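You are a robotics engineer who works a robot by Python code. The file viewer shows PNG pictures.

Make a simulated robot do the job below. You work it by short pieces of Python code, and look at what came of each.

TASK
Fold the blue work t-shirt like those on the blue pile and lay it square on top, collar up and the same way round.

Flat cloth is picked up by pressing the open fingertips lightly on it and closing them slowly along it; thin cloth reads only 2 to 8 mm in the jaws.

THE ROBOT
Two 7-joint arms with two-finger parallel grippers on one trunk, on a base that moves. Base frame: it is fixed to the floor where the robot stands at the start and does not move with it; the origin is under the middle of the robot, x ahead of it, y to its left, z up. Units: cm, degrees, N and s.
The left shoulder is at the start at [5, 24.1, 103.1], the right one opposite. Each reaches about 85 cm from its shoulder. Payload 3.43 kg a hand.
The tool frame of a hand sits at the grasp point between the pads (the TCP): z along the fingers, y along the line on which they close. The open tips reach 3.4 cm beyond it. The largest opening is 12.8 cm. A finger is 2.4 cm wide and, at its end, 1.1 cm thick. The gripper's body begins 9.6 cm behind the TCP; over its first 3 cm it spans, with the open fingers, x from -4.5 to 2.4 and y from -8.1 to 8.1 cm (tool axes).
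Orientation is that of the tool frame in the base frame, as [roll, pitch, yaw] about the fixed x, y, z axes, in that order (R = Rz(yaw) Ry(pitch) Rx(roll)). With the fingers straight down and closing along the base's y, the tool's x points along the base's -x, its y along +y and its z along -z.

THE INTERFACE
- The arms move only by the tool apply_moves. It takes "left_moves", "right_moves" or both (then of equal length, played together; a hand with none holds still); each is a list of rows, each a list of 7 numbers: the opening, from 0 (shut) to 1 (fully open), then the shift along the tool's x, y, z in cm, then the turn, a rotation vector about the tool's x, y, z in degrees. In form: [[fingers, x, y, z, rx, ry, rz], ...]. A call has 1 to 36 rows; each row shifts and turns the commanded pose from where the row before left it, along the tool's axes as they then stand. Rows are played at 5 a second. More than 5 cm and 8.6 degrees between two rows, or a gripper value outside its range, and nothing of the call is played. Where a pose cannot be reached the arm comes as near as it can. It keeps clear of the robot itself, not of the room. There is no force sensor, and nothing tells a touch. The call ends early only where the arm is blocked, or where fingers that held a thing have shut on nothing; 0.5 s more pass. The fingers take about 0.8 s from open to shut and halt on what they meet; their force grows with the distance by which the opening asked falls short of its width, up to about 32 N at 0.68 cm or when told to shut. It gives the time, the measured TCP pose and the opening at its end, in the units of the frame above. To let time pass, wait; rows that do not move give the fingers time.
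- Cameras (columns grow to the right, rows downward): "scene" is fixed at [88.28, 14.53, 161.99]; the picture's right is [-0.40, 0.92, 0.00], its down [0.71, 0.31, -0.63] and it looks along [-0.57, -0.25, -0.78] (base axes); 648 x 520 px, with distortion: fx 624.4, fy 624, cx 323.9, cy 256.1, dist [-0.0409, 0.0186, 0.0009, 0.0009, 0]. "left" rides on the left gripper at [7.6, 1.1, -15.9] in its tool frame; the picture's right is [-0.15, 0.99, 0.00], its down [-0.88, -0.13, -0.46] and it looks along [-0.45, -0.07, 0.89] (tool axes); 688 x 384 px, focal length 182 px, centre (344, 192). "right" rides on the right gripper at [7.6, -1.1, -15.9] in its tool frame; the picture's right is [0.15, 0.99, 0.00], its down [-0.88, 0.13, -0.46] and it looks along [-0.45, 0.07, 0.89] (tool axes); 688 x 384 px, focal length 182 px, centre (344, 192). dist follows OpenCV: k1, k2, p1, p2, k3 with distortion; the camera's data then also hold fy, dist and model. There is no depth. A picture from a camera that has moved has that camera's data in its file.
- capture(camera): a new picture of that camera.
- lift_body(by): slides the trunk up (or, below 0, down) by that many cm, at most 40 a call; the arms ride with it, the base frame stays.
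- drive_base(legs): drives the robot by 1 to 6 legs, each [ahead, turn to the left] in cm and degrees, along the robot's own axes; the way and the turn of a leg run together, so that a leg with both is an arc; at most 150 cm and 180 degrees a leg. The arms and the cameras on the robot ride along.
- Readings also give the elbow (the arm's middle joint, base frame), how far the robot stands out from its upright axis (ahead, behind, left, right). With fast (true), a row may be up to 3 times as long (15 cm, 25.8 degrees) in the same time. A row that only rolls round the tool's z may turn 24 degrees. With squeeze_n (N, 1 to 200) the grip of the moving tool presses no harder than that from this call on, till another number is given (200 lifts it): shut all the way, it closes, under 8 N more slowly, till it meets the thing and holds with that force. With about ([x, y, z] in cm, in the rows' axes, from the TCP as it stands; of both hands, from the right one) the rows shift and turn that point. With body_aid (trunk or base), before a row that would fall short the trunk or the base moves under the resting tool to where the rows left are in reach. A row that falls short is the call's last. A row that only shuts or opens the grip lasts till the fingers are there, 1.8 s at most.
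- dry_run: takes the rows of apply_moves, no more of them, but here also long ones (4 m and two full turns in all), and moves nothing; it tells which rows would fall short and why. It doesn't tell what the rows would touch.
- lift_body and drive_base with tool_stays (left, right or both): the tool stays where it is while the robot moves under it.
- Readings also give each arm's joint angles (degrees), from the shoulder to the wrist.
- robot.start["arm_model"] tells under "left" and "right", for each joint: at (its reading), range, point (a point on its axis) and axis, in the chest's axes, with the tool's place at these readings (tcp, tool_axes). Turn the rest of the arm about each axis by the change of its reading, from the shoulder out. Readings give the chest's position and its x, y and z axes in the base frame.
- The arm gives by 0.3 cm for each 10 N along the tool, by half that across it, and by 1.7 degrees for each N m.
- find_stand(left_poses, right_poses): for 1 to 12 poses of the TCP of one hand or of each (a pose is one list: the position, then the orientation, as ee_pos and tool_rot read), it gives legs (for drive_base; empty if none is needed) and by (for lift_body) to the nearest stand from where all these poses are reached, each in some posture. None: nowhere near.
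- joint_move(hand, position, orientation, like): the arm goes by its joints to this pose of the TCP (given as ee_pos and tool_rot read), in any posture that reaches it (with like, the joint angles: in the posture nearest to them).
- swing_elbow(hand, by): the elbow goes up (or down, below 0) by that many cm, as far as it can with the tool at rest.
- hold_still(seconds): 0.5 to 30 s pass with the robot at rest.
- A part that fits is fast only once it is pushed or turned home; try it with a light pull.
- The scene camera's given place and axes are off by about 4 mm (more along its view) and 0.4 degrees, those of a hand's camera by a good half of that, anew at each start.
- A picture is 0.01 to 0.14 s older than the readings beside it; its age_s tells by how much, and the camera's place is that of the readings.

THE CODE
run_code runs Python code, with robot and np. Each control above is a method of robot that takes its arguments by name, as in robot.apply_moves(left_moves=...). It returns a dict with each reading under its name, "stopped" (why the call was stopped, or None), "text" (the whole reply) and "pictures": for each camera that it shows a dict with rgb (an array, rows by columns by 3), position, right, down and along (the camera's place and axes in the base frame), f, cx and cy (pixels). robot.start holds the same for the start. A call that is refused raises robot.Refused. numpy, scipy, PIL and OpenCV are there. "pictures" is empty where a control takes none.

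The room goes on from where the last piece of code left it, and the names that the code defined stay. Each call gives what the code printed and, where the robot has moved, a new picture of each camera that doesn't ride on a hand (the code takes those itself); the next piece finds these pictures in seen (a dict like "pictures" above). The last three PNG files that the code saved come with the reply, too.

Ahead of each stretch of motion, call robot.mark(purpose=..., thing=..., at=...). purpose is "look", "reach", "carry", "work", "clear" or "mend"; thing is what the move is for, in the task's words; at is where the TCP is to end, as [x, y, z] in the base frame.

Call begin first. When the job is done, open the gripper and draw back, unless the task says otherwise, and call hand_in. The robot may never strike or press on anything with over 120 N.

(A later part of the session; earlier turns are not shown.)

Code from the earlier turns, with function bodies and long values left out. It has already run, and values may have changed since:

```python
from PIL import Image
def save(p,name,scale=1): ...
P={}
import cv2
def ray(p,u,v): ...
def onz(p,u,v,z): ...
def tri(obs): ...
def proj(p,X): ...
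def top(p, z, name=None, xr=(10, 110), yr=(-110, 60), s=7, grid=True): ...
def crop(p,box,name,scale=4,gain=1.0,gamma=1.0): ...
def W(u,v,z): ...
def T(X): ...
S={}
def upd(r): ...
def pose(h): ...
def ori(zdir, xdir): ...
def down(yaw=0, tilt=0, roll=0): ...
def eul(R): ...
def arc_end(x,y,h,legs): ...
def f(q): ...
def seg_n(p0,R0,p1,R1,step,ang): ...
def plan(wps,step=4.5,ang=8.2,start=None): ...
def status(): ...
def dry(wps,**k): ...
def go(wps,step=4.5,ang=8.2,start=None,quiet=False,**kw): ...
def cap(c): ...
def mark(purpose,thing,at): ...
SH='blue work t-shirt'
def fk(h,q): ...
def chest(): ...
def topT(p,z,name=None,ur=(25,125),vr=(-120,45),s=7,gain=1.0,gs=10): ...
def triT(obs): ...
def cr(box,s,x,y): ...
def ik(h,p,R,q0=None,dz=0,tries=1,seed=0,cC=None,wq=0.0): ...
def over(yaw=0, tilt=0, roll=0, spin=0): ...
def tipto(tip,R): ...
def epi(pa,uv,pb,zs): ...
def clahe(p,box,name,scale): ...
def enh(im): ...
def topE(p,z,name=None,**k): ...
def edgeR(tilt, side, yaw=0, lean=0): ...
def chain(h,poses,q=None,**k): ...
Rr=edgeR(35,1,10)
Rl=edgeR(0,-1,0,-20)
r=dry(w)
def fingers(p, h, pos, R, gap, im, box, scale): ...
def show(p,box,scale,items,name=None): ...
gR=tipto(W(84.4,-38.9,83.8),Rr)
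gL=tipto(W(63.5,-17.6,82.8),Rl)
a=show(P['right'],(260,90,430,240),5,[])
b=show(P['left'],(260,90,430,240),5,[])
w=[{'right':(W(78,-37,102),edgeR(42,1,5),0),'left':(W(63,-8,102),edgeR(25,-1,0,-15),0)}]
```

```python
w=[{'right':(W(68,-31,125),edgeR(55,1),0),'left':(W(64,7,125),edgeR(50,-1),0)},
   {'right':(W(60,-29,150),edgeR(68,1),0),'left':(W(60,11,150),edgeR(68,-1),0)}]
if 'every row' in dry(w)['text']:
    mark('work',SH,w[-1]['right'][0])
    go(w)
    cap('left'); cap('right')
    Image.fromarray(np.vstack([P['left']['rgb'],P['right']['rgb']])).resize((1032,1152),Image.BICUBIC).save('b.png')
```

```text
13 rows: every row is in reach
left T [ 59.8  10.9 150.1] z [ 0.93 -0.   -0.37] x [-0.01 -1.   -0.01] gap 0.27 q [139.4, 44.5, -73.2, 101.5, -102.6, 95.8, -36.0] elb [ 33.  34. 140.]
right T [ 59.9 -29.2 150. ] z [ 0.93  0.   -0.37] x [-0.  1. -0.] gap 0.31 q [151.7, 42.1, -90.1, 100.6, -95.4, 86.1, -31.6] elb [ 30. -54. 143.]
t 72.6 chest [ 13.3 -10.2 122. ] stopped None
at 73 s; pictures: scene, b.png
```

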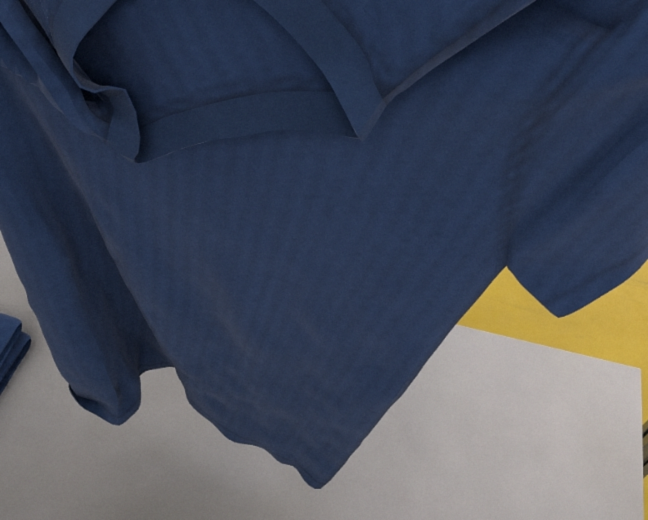

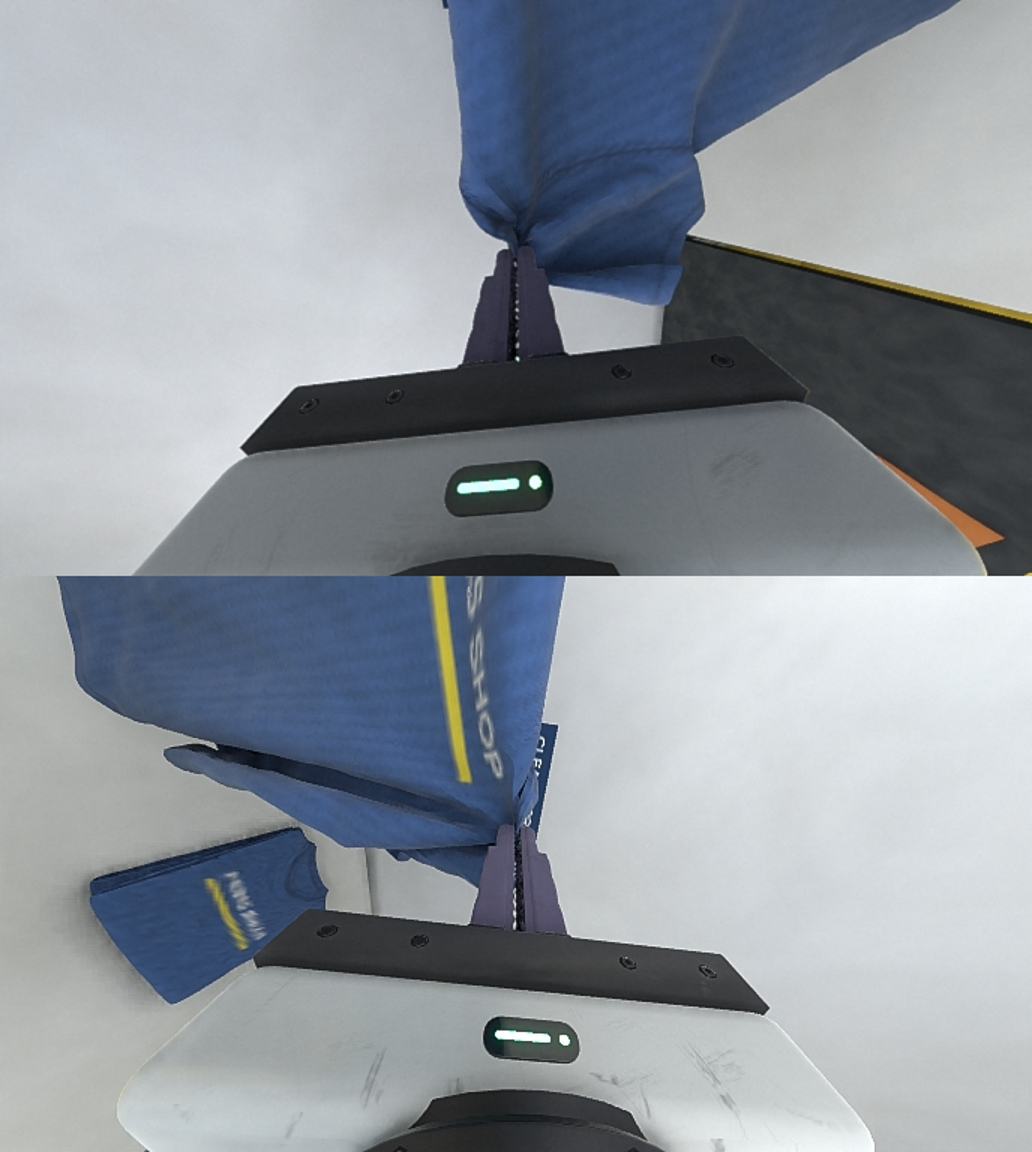

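```python
a=show(P['right'],(260,60,430,240),5,[])
mark('mend',SH,W(60,-34,150))
go([{'right':(W(60,-34,150),edgeR(68,1),0),'step':1.0}],squeeze_n=6)
cap('left'); cap('right')
b=show(P['right'],(260,60,430,240),5,[])
Image.fromarray(np.hstack([a,b])).save('a.png')
Image.fromarray(np.vstack([P['left']['rgb'],P['right']['rgb']])).resize((1032,1152),Image.BICUBIC).save('b.png')
```

```text
left T [ 59.7  10.8 150. ] z [ 0.93 -0.01 -0.37] x [-0.01 -1.   -0.01] gap 0.27 q [139.3, 44.7, -73.2, 101.8, -102.5, 95.7, -35.9] elb [ 33.  34. 140.]
right T [ 60.1 -33.9 149.9] z [ 0.93  0.   -0.37] x [-0.  1.  0.] gap 0.37 q [151.0, 48.9, -89.4, 101.2, -95.3, 85.8, -37.5] elb [ 29. -56. 141.]
t 74.6 chest [ 13.3 -10.2 122. ] stopped None
at 75 s; pictures: scene, a.png, b.png
```

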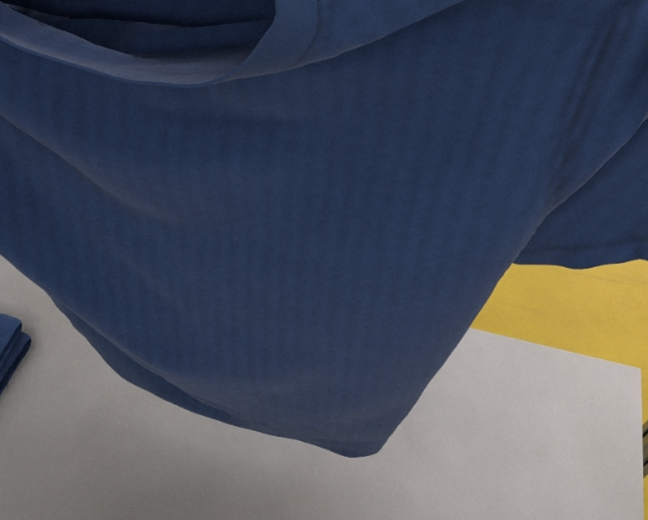

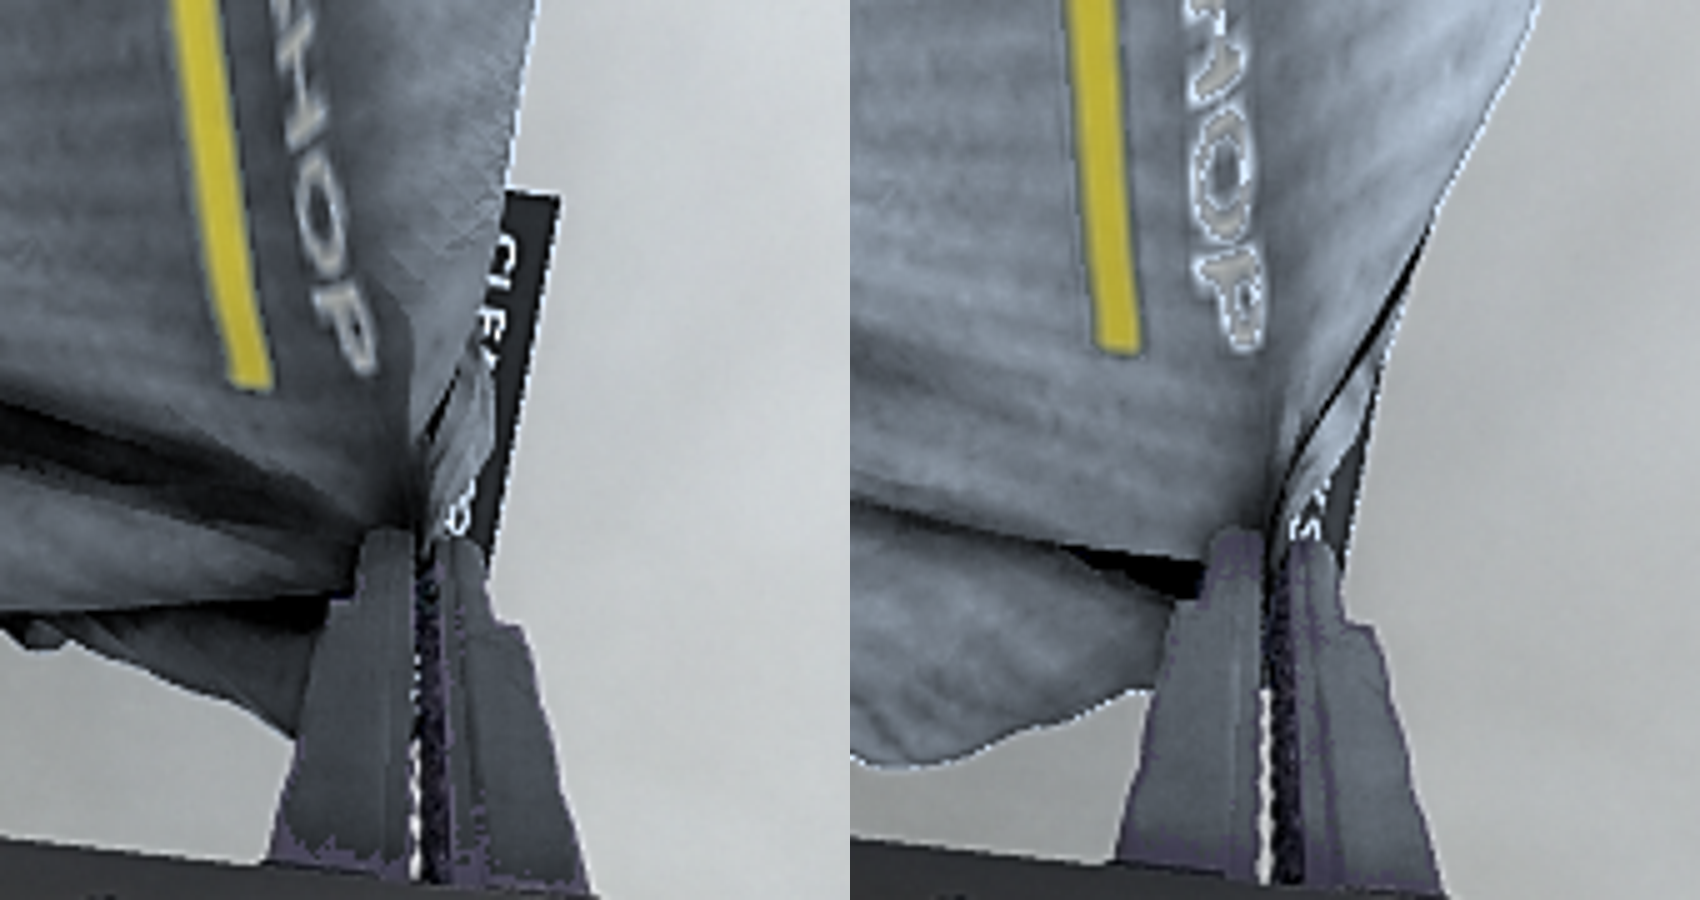

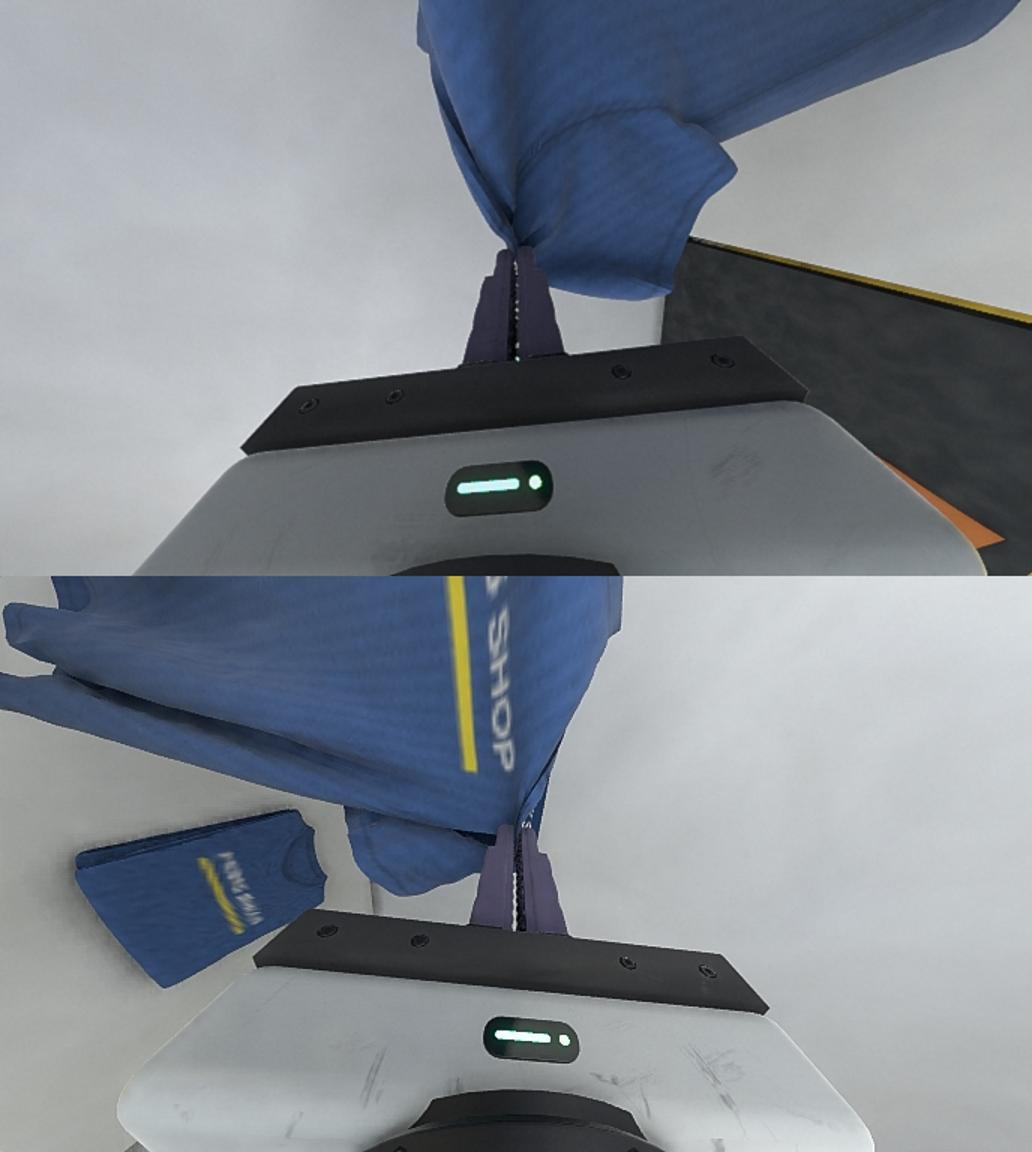

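```python
a=show(P['right'],(260,60,430,240),5,[])
mark('mend',SH,W(60,-37,150))
go([{'right':(W(60,-37,150),edgeR(68,1),0),'step':0.8}],squeeze_n=4)
cap('left'); cap('right')
b=show(P['right'],(260,60,430,240),5,[])
Image.fromarray(np.hstack([a,b])).save('a.png')
Image.fromarray(np.vstack([P['left']['rgb'],P['right']['rgb']])).resize((1032,1152),Image.BICUBIC).save('b.png')
print(S['left_ee_pos'],S['left_tool_rot'],S['right_tool_rot'])
```

```text
left T [ 59.8  10.9 150. ] z [ 0.93 -0.   -0.37] x [-0.   -1.   -0.01] gap 0.27 q [139.4, 44.6, -73.3, 101.7, -102.6, 95.8, -35.9] elb [ 33.  34. 140.]
right T [ 59.9 -37.  150.1] z [ 0.92 -0.   -0.38] x [0. 1. 0.] gap 0.31 q [150.7, 52.5, -88.8, 100.2, -94.7, 86.5, -42.3] elb [ 28. -58. 140.]
t 76.4 chest [ 13.3 -10.2 122. ] stopped None
[57.83, 18.58, 150.0] [-111.6, 0.4, -82.8] [112.5, 0.0, 97.4]
at 77 s; pictures: scene, a.png, b.png
```

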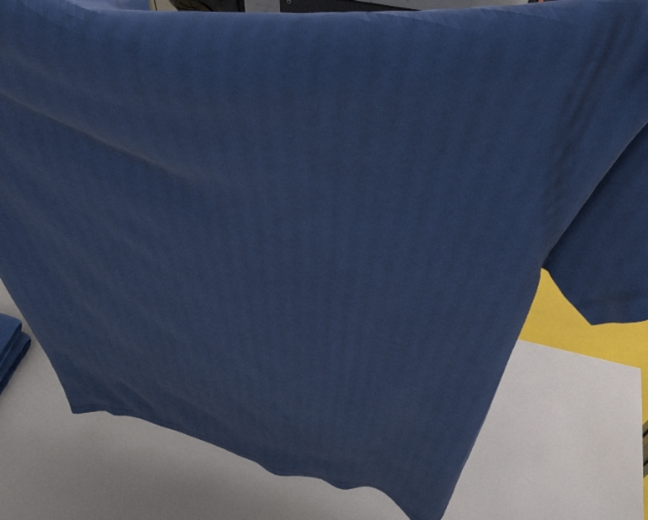

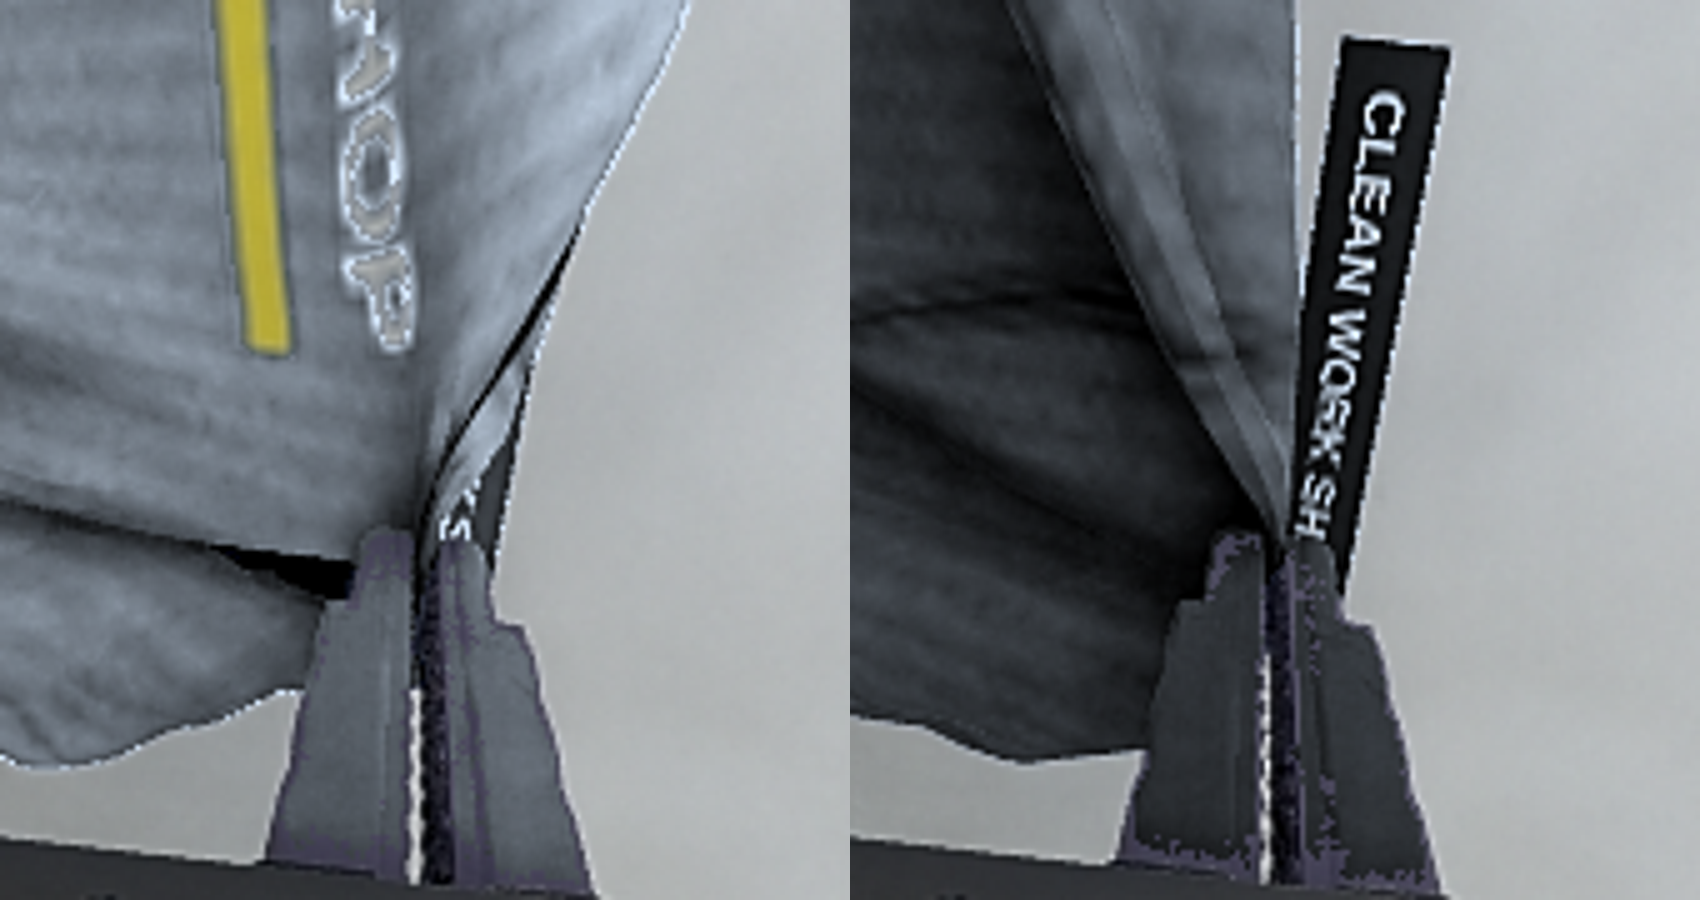

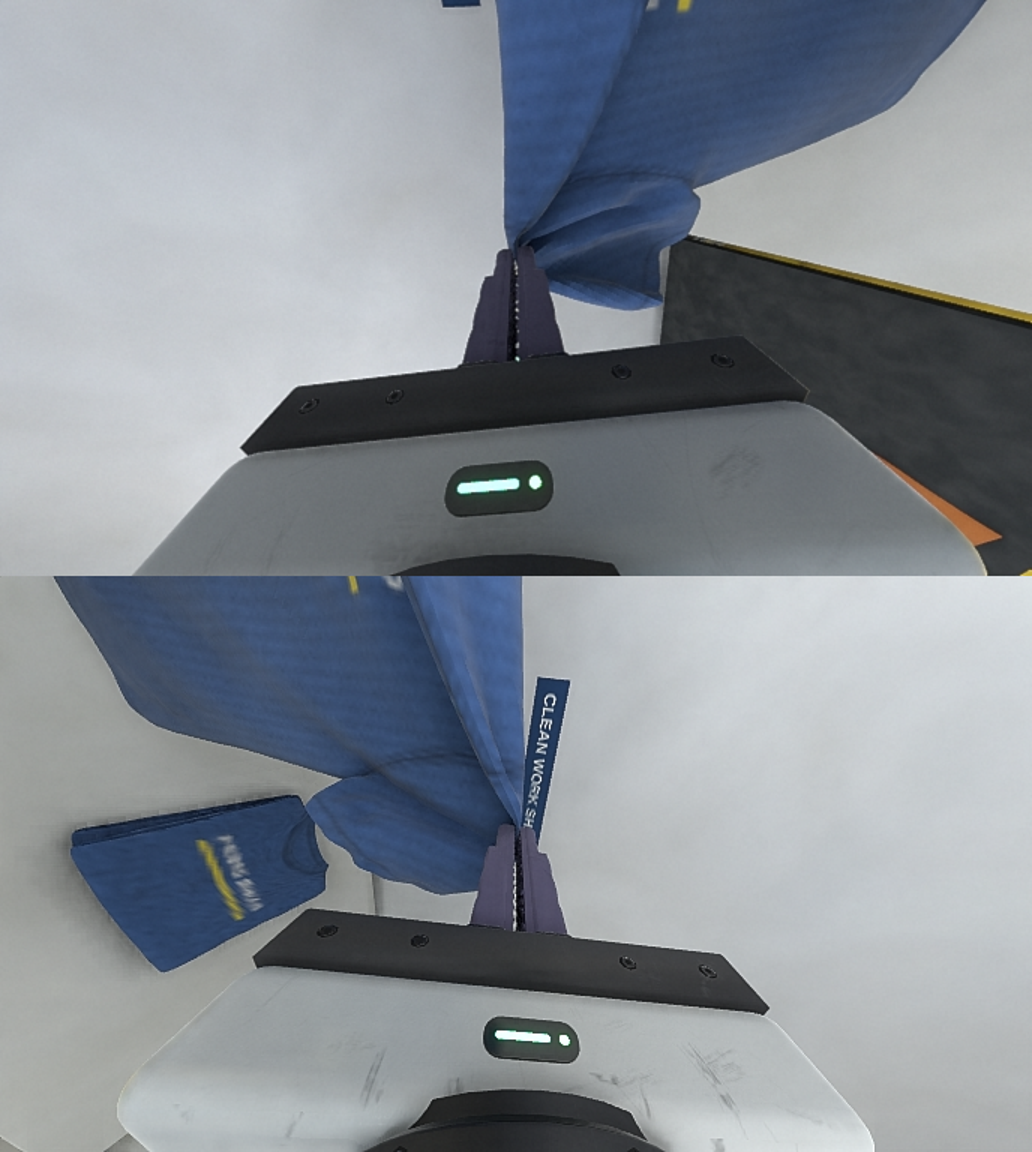

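```python
def onu(p,px,py,u):
    o,d=ray(p,px,py); o=T(o); d=T(d); return (o+d*(u-o[0])/d[0]).round(1)
cap('scene'); s=P['scene']; crop(s,(0,0,648,520),'a.png',2,1.6)
for uv in[(72,412),(130,416),(275,473),(375,487),(410,519),(443,519),(542,268),(591,324),(300,12)]:
    print(uv,onu(s,*uv,61),onu(s,*uv,63),onu(s,*uv,66))
cap('left');cap('right')
print(triT([(s,542,268),(P['left'],463,126)]))
```

```text
(72, 412) [ 61.  -45.3  73.6] [ 63.  -41.9  79.8] [ 66.  -36.8  89.2]
(130, 416) [ 61.  -33.9  79.3] [ 63.  -31.3  85.1] [ 66.  -27.4  93.8]
(275, 473) [ 61.  -12.6  73.4] [ 63.  -11.5  79.6] [66.  -9.9 89. ]
(375, 487) [61.   1.7 79.3] [63.   1.8 85.1] [66.   1.9 93.9]
(410, 519) [61.   7.3 70.5] [63.  7. 77.] [66.   6.6 86.6]
(443, 519) [61.  11.4 74.5] [63.  10.8 80.6] [66.   9.9 89.9]
(542, 268) [ 61.    9.8 129.3] [ 63.    9.3 131.6] [ 66.    8.6 135. ]
(591, 324) [ 61.   14.6 124.4] [ 63.   13.8 127.1] [ 66.   12.5 131. ]
(300, 12) [ 61.   -6.6 145. ] [ 63.   -5.9 146.2] [ 66.   -4.9 148. ]
(array([ 62.8,   9.1, 131.2]), [0.27, 0.27])
at 80 s; pictures: a.png
```

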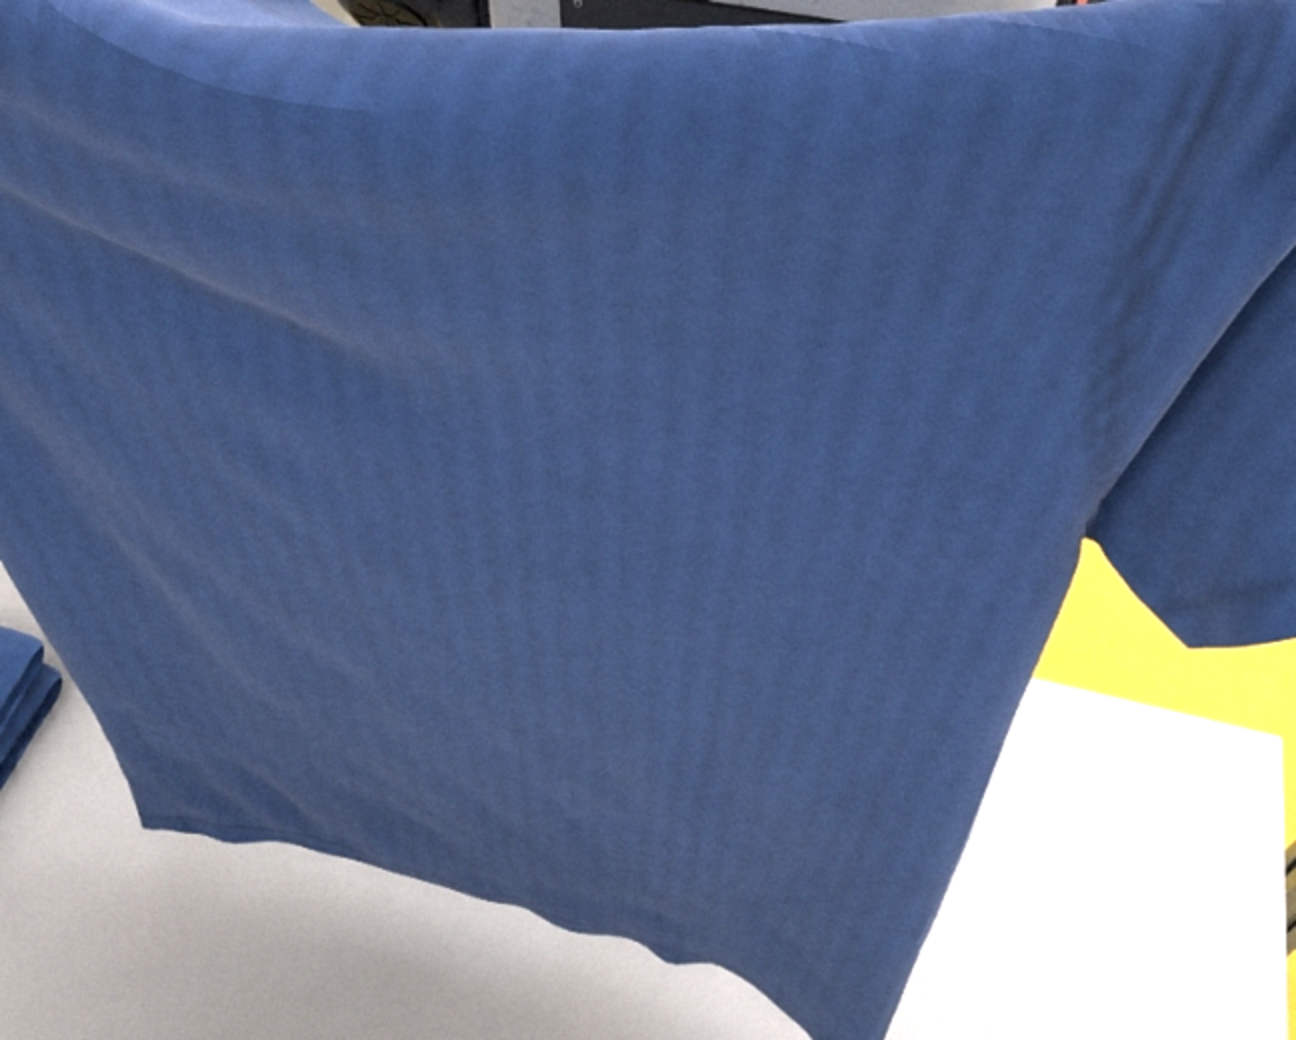

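```python
def both(u,z,tilt,lean,half=24.6,vc=-9,g=0,**k):
    Rl=edgeR(tilt,-1,0,-lean); Rr=edgeR(tilt,1,0,lean)
    return dict(left=(tipto(W(u,vc+half,z),Rl),Rl,g),right=(tipto(W(u,vc-half,z),Rr),Rr,g),**k)
w=[both(80,147,80,10,step=3.5),both(97,144,90,6,step=3),both(92,138,85,8,step=2.6),both(64,111,48,22,step=3.5),both(46,92,18,26,step=3.5),both(36.8,83.2,0,28,step=2.5)]
r=dry(w)
for h in('left','right'): chain(h,[x[h][:2] for x in w])
```

```text
Traceback (most recent call last):
  File "code36", line 5, in <module>
    r=dry(w)
  File "code7", line 39, in dry
    r=robot.dry_run(**{h+'_moves':v for h,v in rows.items()}); print(n,'rows:',r['text']); return r
Refused: the rows must be a list of 1 to 36 entries
at 80 s; pictures: none, as the robot has not moved
```

```python
def dry(wps,**k):
    rows,seq=plan(wps,**k)
    n=len(next(iter(rows.values())))
    if n>36:
        rows,seq=plan([{a:b for a,b in x.items() if a not in('step','ang','n')} for x in wps],step=9,ang=18,**k)
    r=robot.dry_run(**{h+'_moves':v for h,v in rows.items()}); print(n,len(next(iter(rows.values()))),'rows:',r['text']); return r
r=dry(w)
for h in('left','right'): chain(h,[x[h][:2] for x in w])
```

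```text
39 15 rows: every row is in reach
   left [ 77.  16. 148.] (0.0, 50.0, [120.0, 51.0, -75.0, 88.0, -113.0, 59.0, -53.0], [37.0, 36.0, 133.0])
   left [ 94.  16. 144.] (0.0, 38.0, [109.0, 31.0, -81.0, 53.0, -126.0, 30.0, -56.0], [45.0, 28.0, 131.0])
   left [ 89.  16. 138.] (0.0, 33.0, [106.0, 43.0, -80.0, 75.0, -131.0, 38.0, -46.0], [41.0, 34.0, 129.0])
   left [ 62.  17. 113.] (0.0, 15.0, [95.0, 86.0, -83.0, 129.0, -97.0, 50.0, -52.0], [23.0, 45.0, 123.0])
   left [45. 17. 95.] (0.0, 5.0, [75.0, 100.0, -94.0, 139.0, -90.0, 46.0, -60.0], [15.0, 45.0, 123.0])
   left [37. 17. 86.] (0.0, 10.0, [58.0, 96.0, -97.0, 134.0, -87.0, 44.0, -64.0], [17.0, 45.0, 123.0])
   right [ 77. -34. 148.] (0.0, 43.0, [127.0, 48.0, -86.0, 88.0, -112.0, 55.0, -47.0], [36.0, -56.0, 136.0])
   right [ 94. -34. 144.] (0.0, 37.0, [112.0, 28.0, -89.0, 52.0, -127.0, 29.0, -48.0], [44.0, -47.0, 133.0])
   right [ 89. -34. 138.] (0.0, 31.0, [109.0, 40.0, -86.0, 75.0, -133.0, 37.0, -40.0], [42.0, -53.0, 130.0])
   right [ 62. -35. 113.] (0.0, 14.0, [99.0, 81.0, -87.0, 130.0, -102.0, 50.0, -45.0], [24.0, -65.0, 123.0])
   right [ 45. -35.  95.] (0.0, 3.0, [77.0, 95.0, -96.0, 141.0, -96.0, 47.0, -51.0], [17.0, -65.0, 122.0])
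   right [ 37. -35.  86.] (0.0, 8.0, [60.0, 92.0, -98.0, 136.0, -93.0, 44.0, -55.0], [19.0, -65.0, 121.0])
at 80 s; pictures: scene
```

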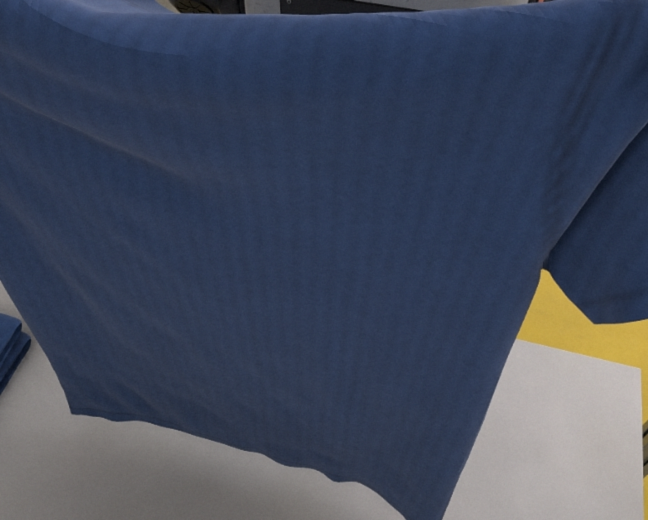

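```python
w=[both(80,147,80,10,step=3.5),both(98,144,90,6,step=3),both(92.5,138,85,8,step=2.6),both(64,111,48,22,half=24.4,step=3.5),both(46,92.5,16,26,half=24.3,step=3.5)]
mark('work',SH,W(37,-34,86))
go(w,squeeze_n=200)
cap('left'); cap('right')
Image.fromarray(np.vstack([P['left']['rgb'],P['right']['rgb']])).resize((1032,1152),Image.BICUBIC).save('b.png')
crop(cap('scene'),(0,0,648,520),'a.png',2,1.6)
```

```text
left T [45.  16.5 95.5] z [ 0.24 -0.44 -0.86] x [-0.12 -0.9   0.42] gap 0.24 q [83.8, 98.6, -99.4, 138.6, -88.5, 51.1, -57.8] elb [ 16.  45. 122.]
right T [ 45.3 -34.8  95.4] z [ 0.26  0.43 -0.86] x [-0.12  0.9   0.42] gap 0.24 q [97.2, 93.8, -112.8, 140.2, -94.4, 51.0, -49.8] elb [ 18. -65. 121.]
t 88.0 chest [ 13.3 -10.2 122. ] stopped None
at 89 s; pictures: scene, b.png, a.png
```

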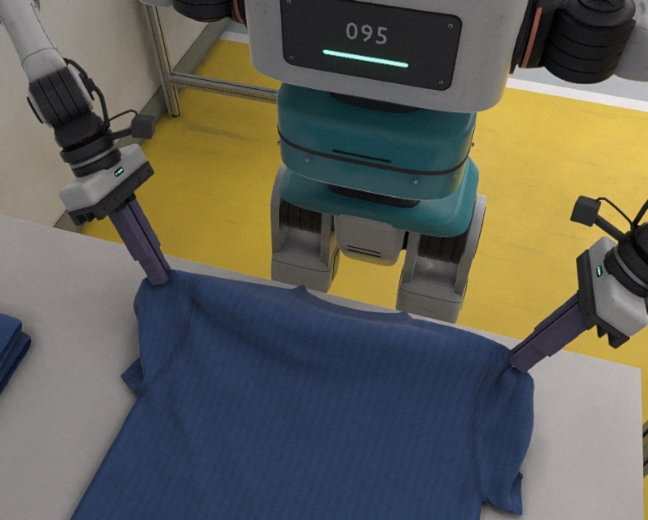

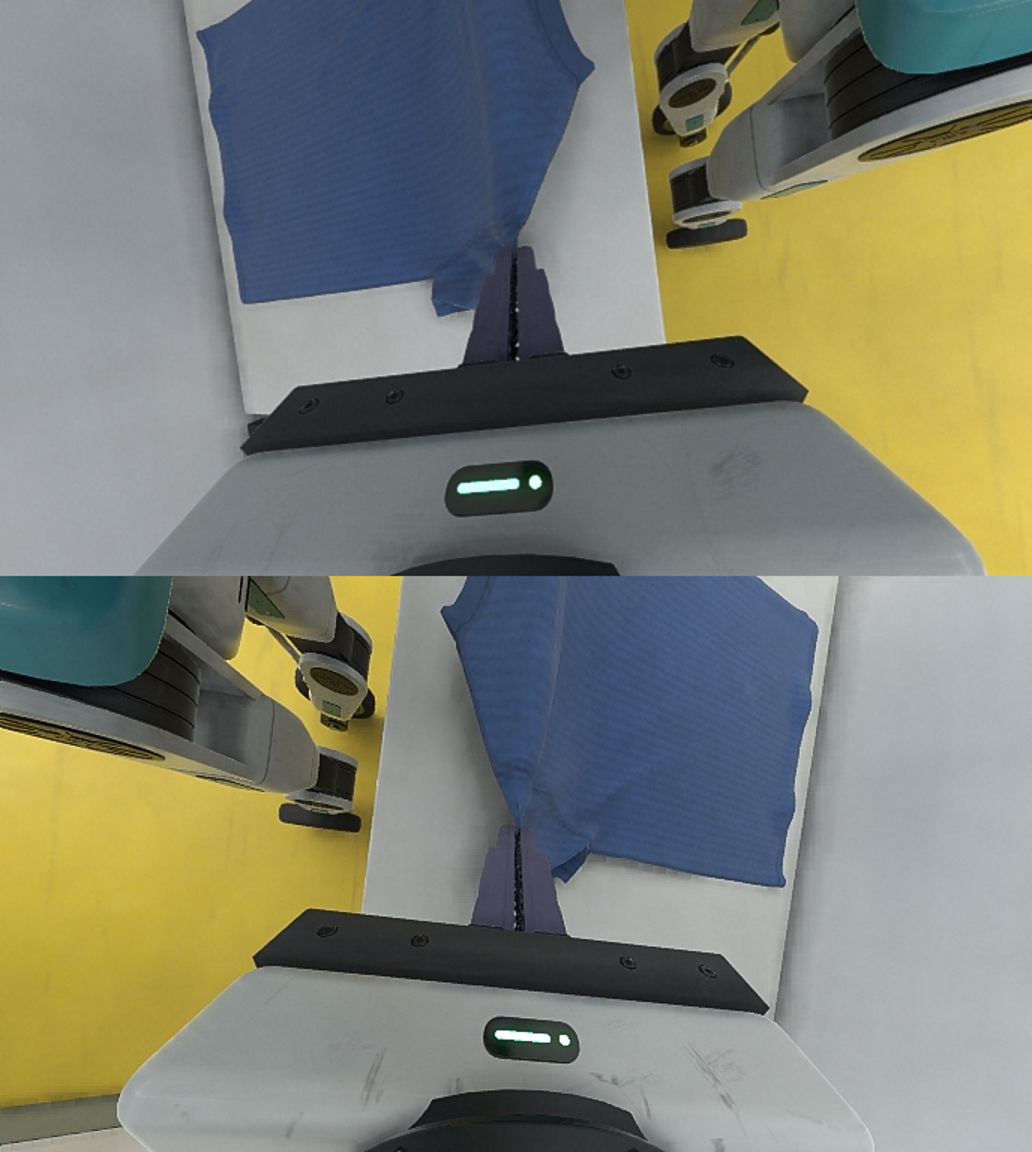

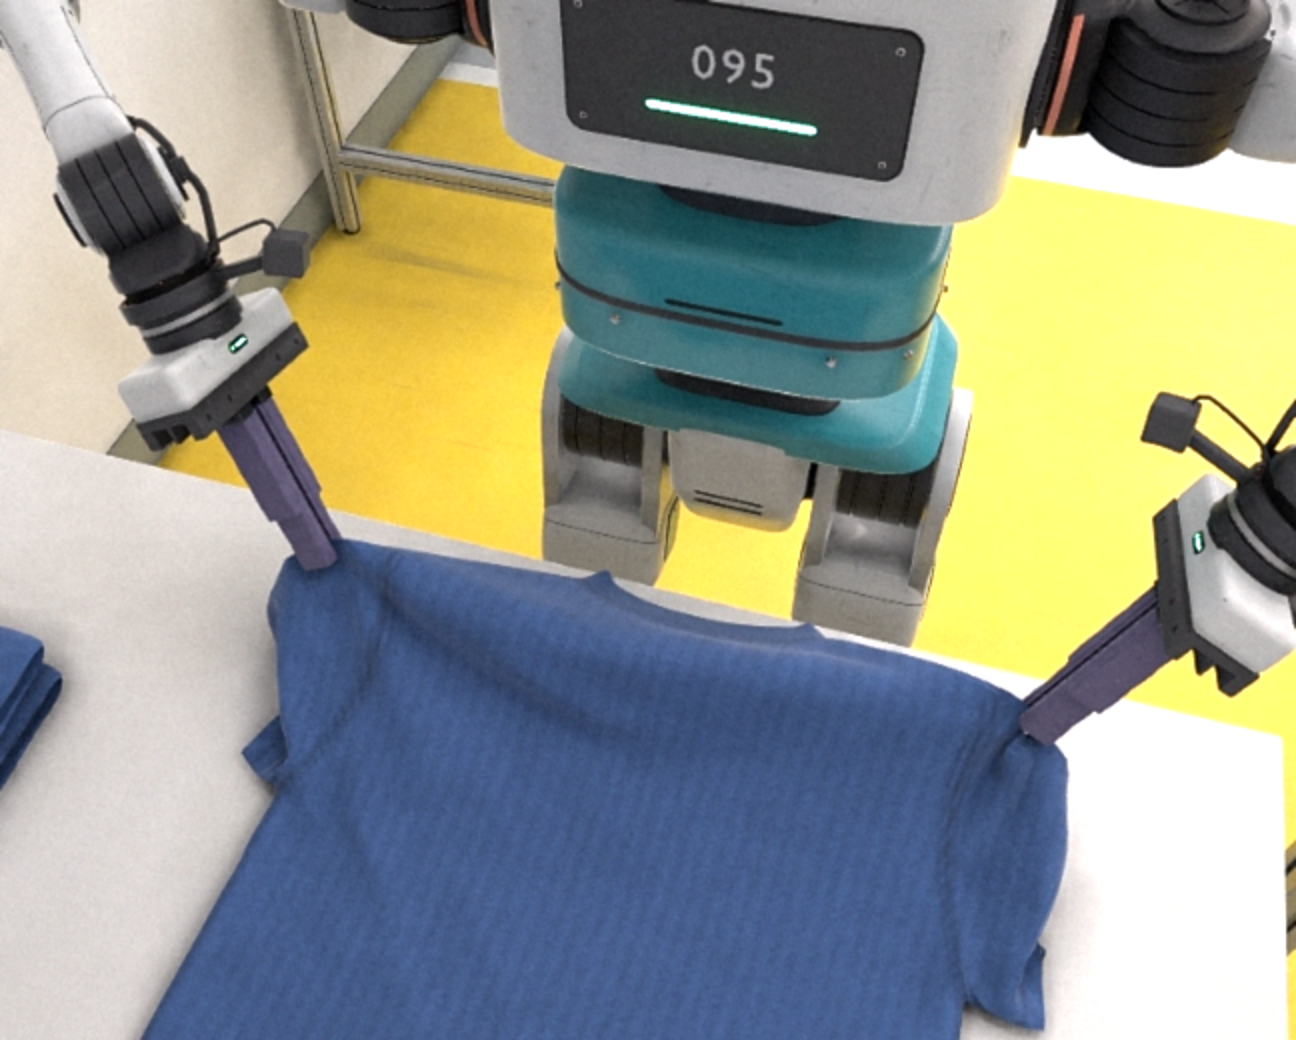

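```python
P6=dict(P)
a=topT(P['left'],82.2,None,ur=(30,110),vr=(-55,35),s=8,gain=1.5); b=topT(P['right'],82.2,None,ur=(30,110),vr=(-55,35),s=8,gain=1.5)
Image.fromarray(np.hstack([a,b])).save('a.png')
a=np.array(clahe(P['scene'],(100,250,220,420),None,5)); b=np.array(clahe(P['scene'],(450,350,570,520),None,5))
Image.fromarray(np.hstack([a,b])).save('b.png')
print(triT([(P['scene'],303,286),(P['right'],294.5,22.5)]),triT([(P['scene'],404,312),(P['left'],396,45)]))
print(triT([(P['scene'],522,514),(P['left'],292,211)]),triT([(P['scene'],121,376),(P['right'],379,204)]))
```

```text
(array([ 38.7, -15.2,  88. ]), [0.3, 0.3]) (array([38.6,  0. , 88. ]), [0.14, 0.14])
(array([60.5, 19.7, 83. ]), [0.2, 0.2]) (array([ 57.1, -36.6,  82.8]), [0.15, 0.15])
at 89 s; pictures: a.png, b.png
```

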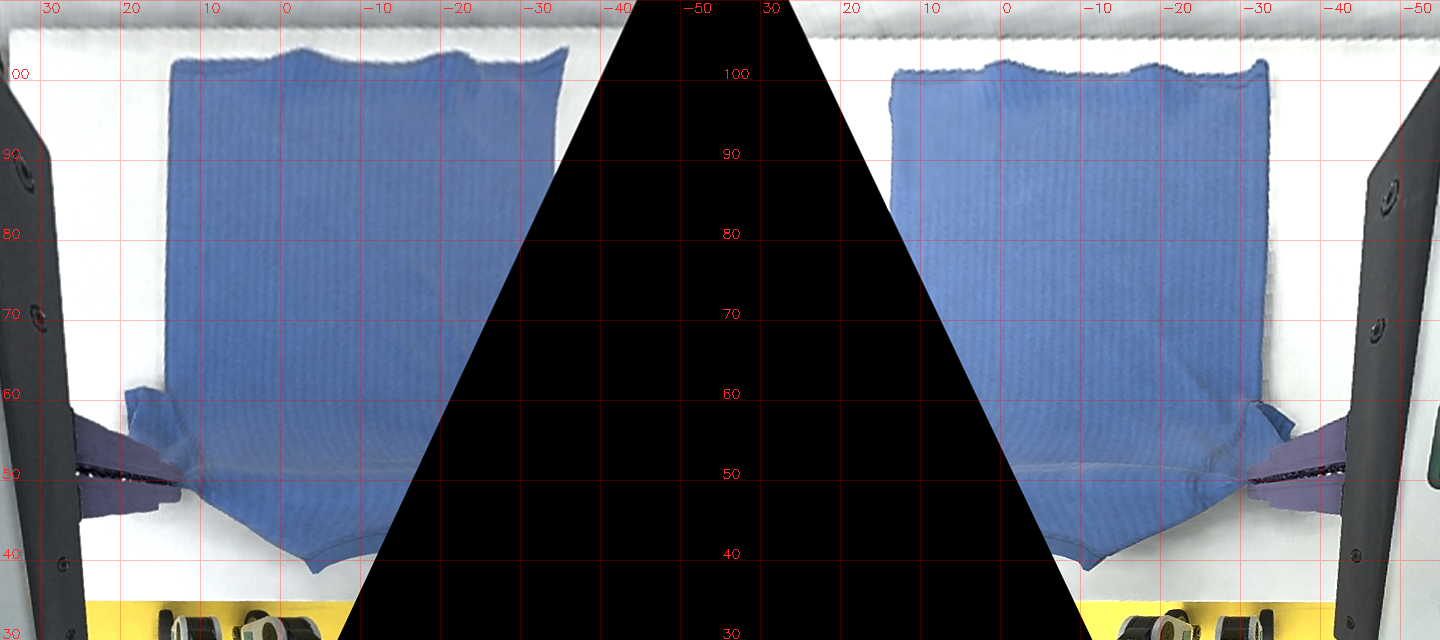

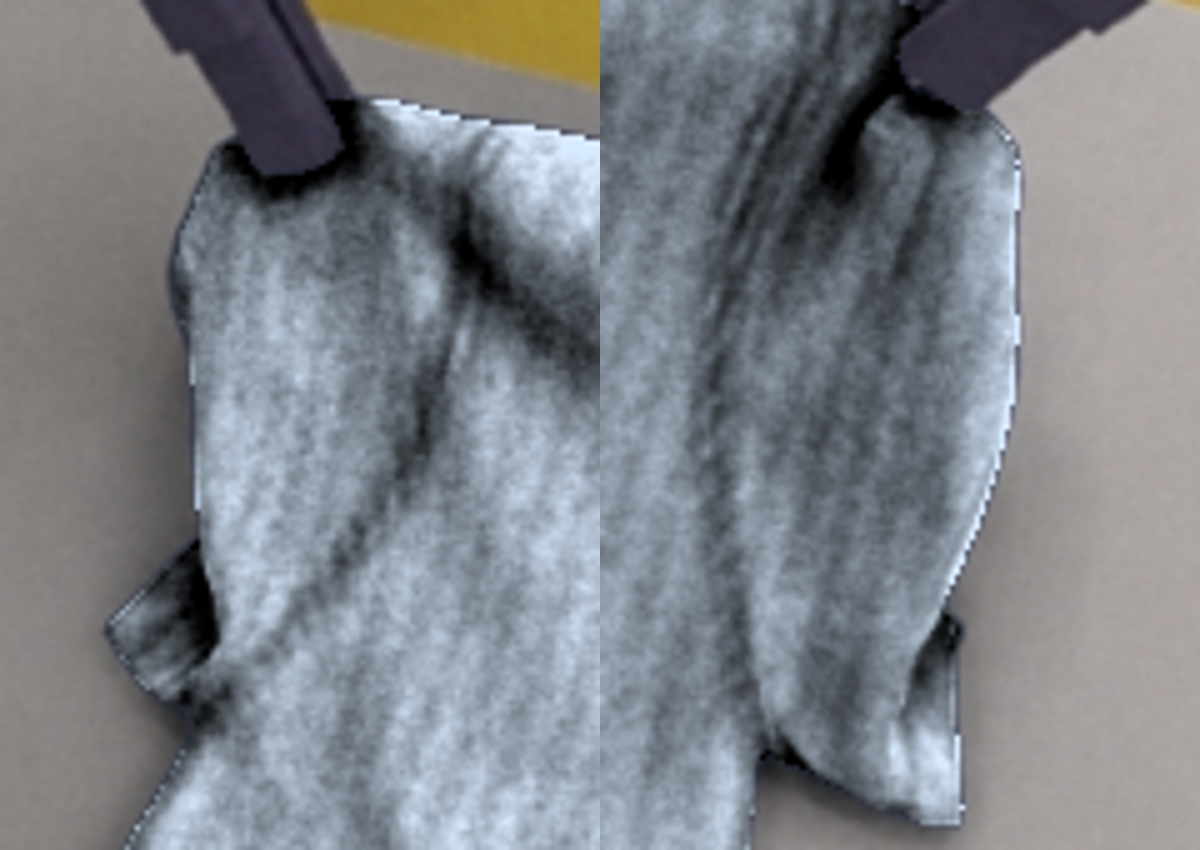

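```python
w=[both(40.5,87,6,20,half=24.5,step=2.5),both(38.2,83.6,0,18,half=24.6,step=2)]
r=dry(w)
if 'every row' in r['text']:
    mark('work',SH,w[-1]['right'][0])
    go(w)
    crop(cap('scene'),(0,150,648,520),'a.png',2,1.6)
```

```text
5 5 rows: every row is in reach
left T [38.2 16.7 86.8] z [ 0.   -0.31 -0.95] x [-0.   -0.95  0.31] gap 0.24 q [73.0, 90.4, -105.9, 138.0, -102.5, 54.8, -43.6] elb [ 20.  45. 121.]
right T [ 38.2 -34.7  86.8] z [-0.01  0.31 -0.95] x [-0.01  0.95  0.31] gap 0.24 q [85.9, 84.3, -119.1, 139.1, -104.9, 54.2, -36.5] elb [ 23. -65. 121.]
t 90.5 chest [ 13.2 -10.2 122. ] stopped None
at 91 s; pictures: scene, a.png
```

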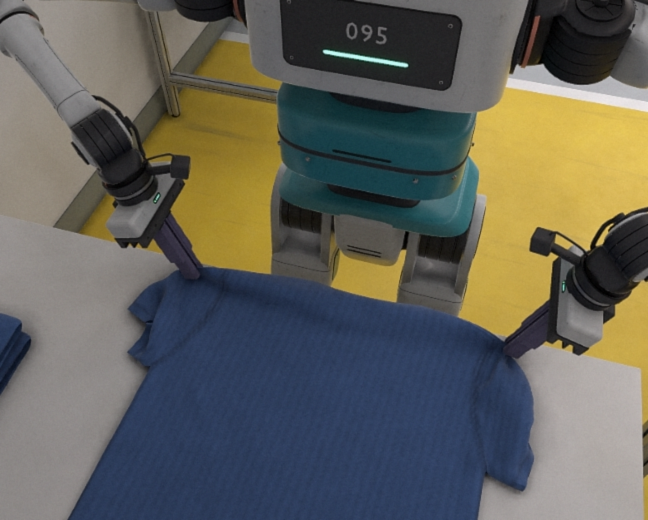

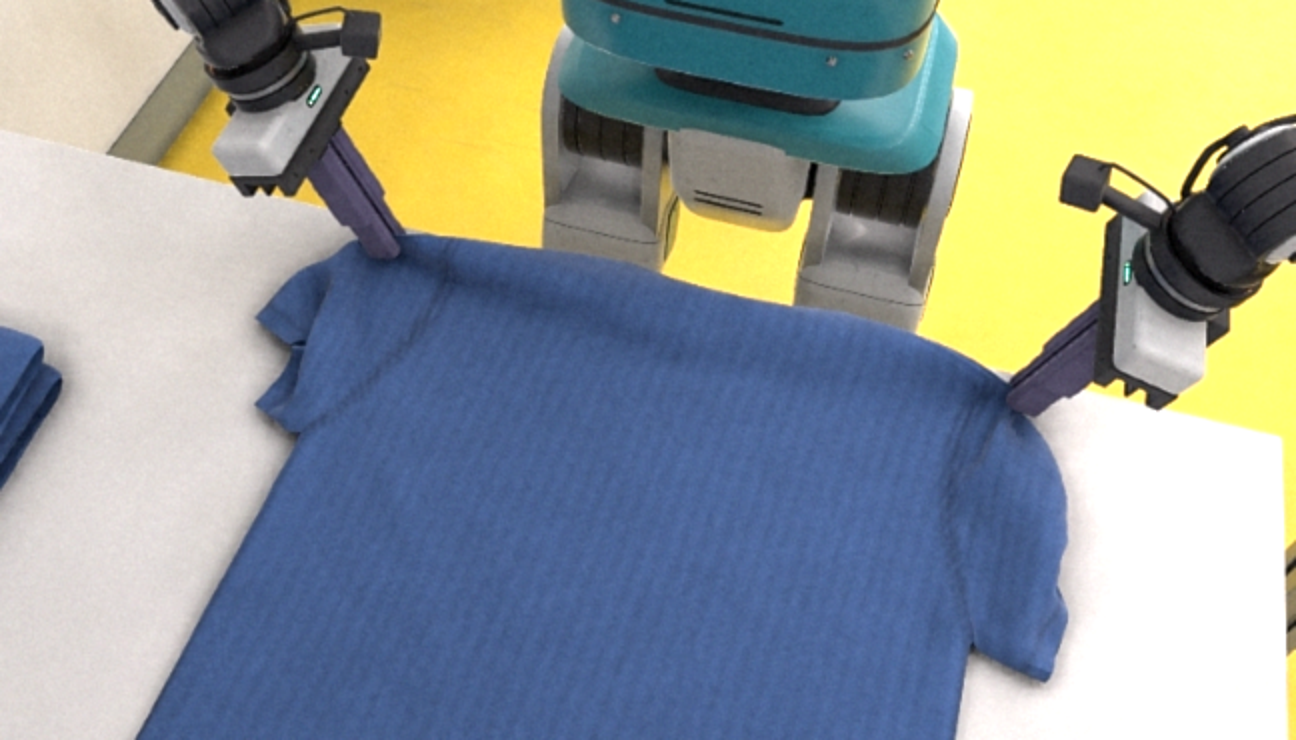

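```python
pl_,Rl=pose('left'); pr_,Rr=pose('right')
w=[{'left':(None,None,0.22),'right':(None,None,0.22),'n':2},
   {'left':(pl_-5*Rl.apply([0,0,1])+W(1,0,0),None,0.3),'right':(pr_-5*Rr.apply([0,0,1])+W(1,0,0),None,0.3)},
   {'left':(W(66,14,106),over(0,32),0.45),'right':(W(56,-27,104),over(28,10),0.45)}]
r=dry(w)
for h in('left','right'): chain(h,[x[h][:2] for x in w[2:]])
if 'every row' in r['text']:
    mark('clear',SH,w[-1]['right'][0])
    go(w)
    cap('left');cap('right');cap('scene');P7=dict(P)
    a=topT(P['left'],82.2,None,ur=(25,110),vr=(-55,35),s=8,gain=1.5); b=topT(P['right'],82.2,None,ur=(25,110),vr=(-55,35),s=8,gain=1.5)
    Image.fromarray(np.hstack([a,b])).save('a.png')
    topT(P['scene'],82.2,'b.png',ur=(25,80),vr=(-55,35),s=15,gain=1.8,gs=5)
```

```text
16 16 rows: every row is in reach
   left [ 66.  14. 106.] (0.0, 27.0, [94.0, 58.0, -87.0, 117.0, -113.0, 79.0, 62.0], [37.0, 39.0, 123.0])
   right [ 56. -27. 104.] (0.0, 27.0, [108.0, 47.0, -101.0, 117.0, -85.0, 79.0, 41.0], [39.0, -56.0, 129.0])
left T [ 66.1  14.1 106. ] z [ 0.53 -0.   -0.85] x [0.85 0.   0.53] gap 5.75 q [95.1, 57.5, -88.3, 116.5, -112.5, 78.1, 61.6] elb [ 37.  39. 124.]
right T [ 56.1 -27.  104. ] z [ 0.15  0.08 -0.99] x [0.87 0.46 0.17] gap 5.75 q [109.6, 47.1, -102.9, 117.0, -83.7, 78.0, 40.5] elb [ 39. -56. 129.]
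t 100.2 chest [ 13.2 -10.2 122. ] stopped None
at 100 s; pictures: scene, a.png, b.png
```

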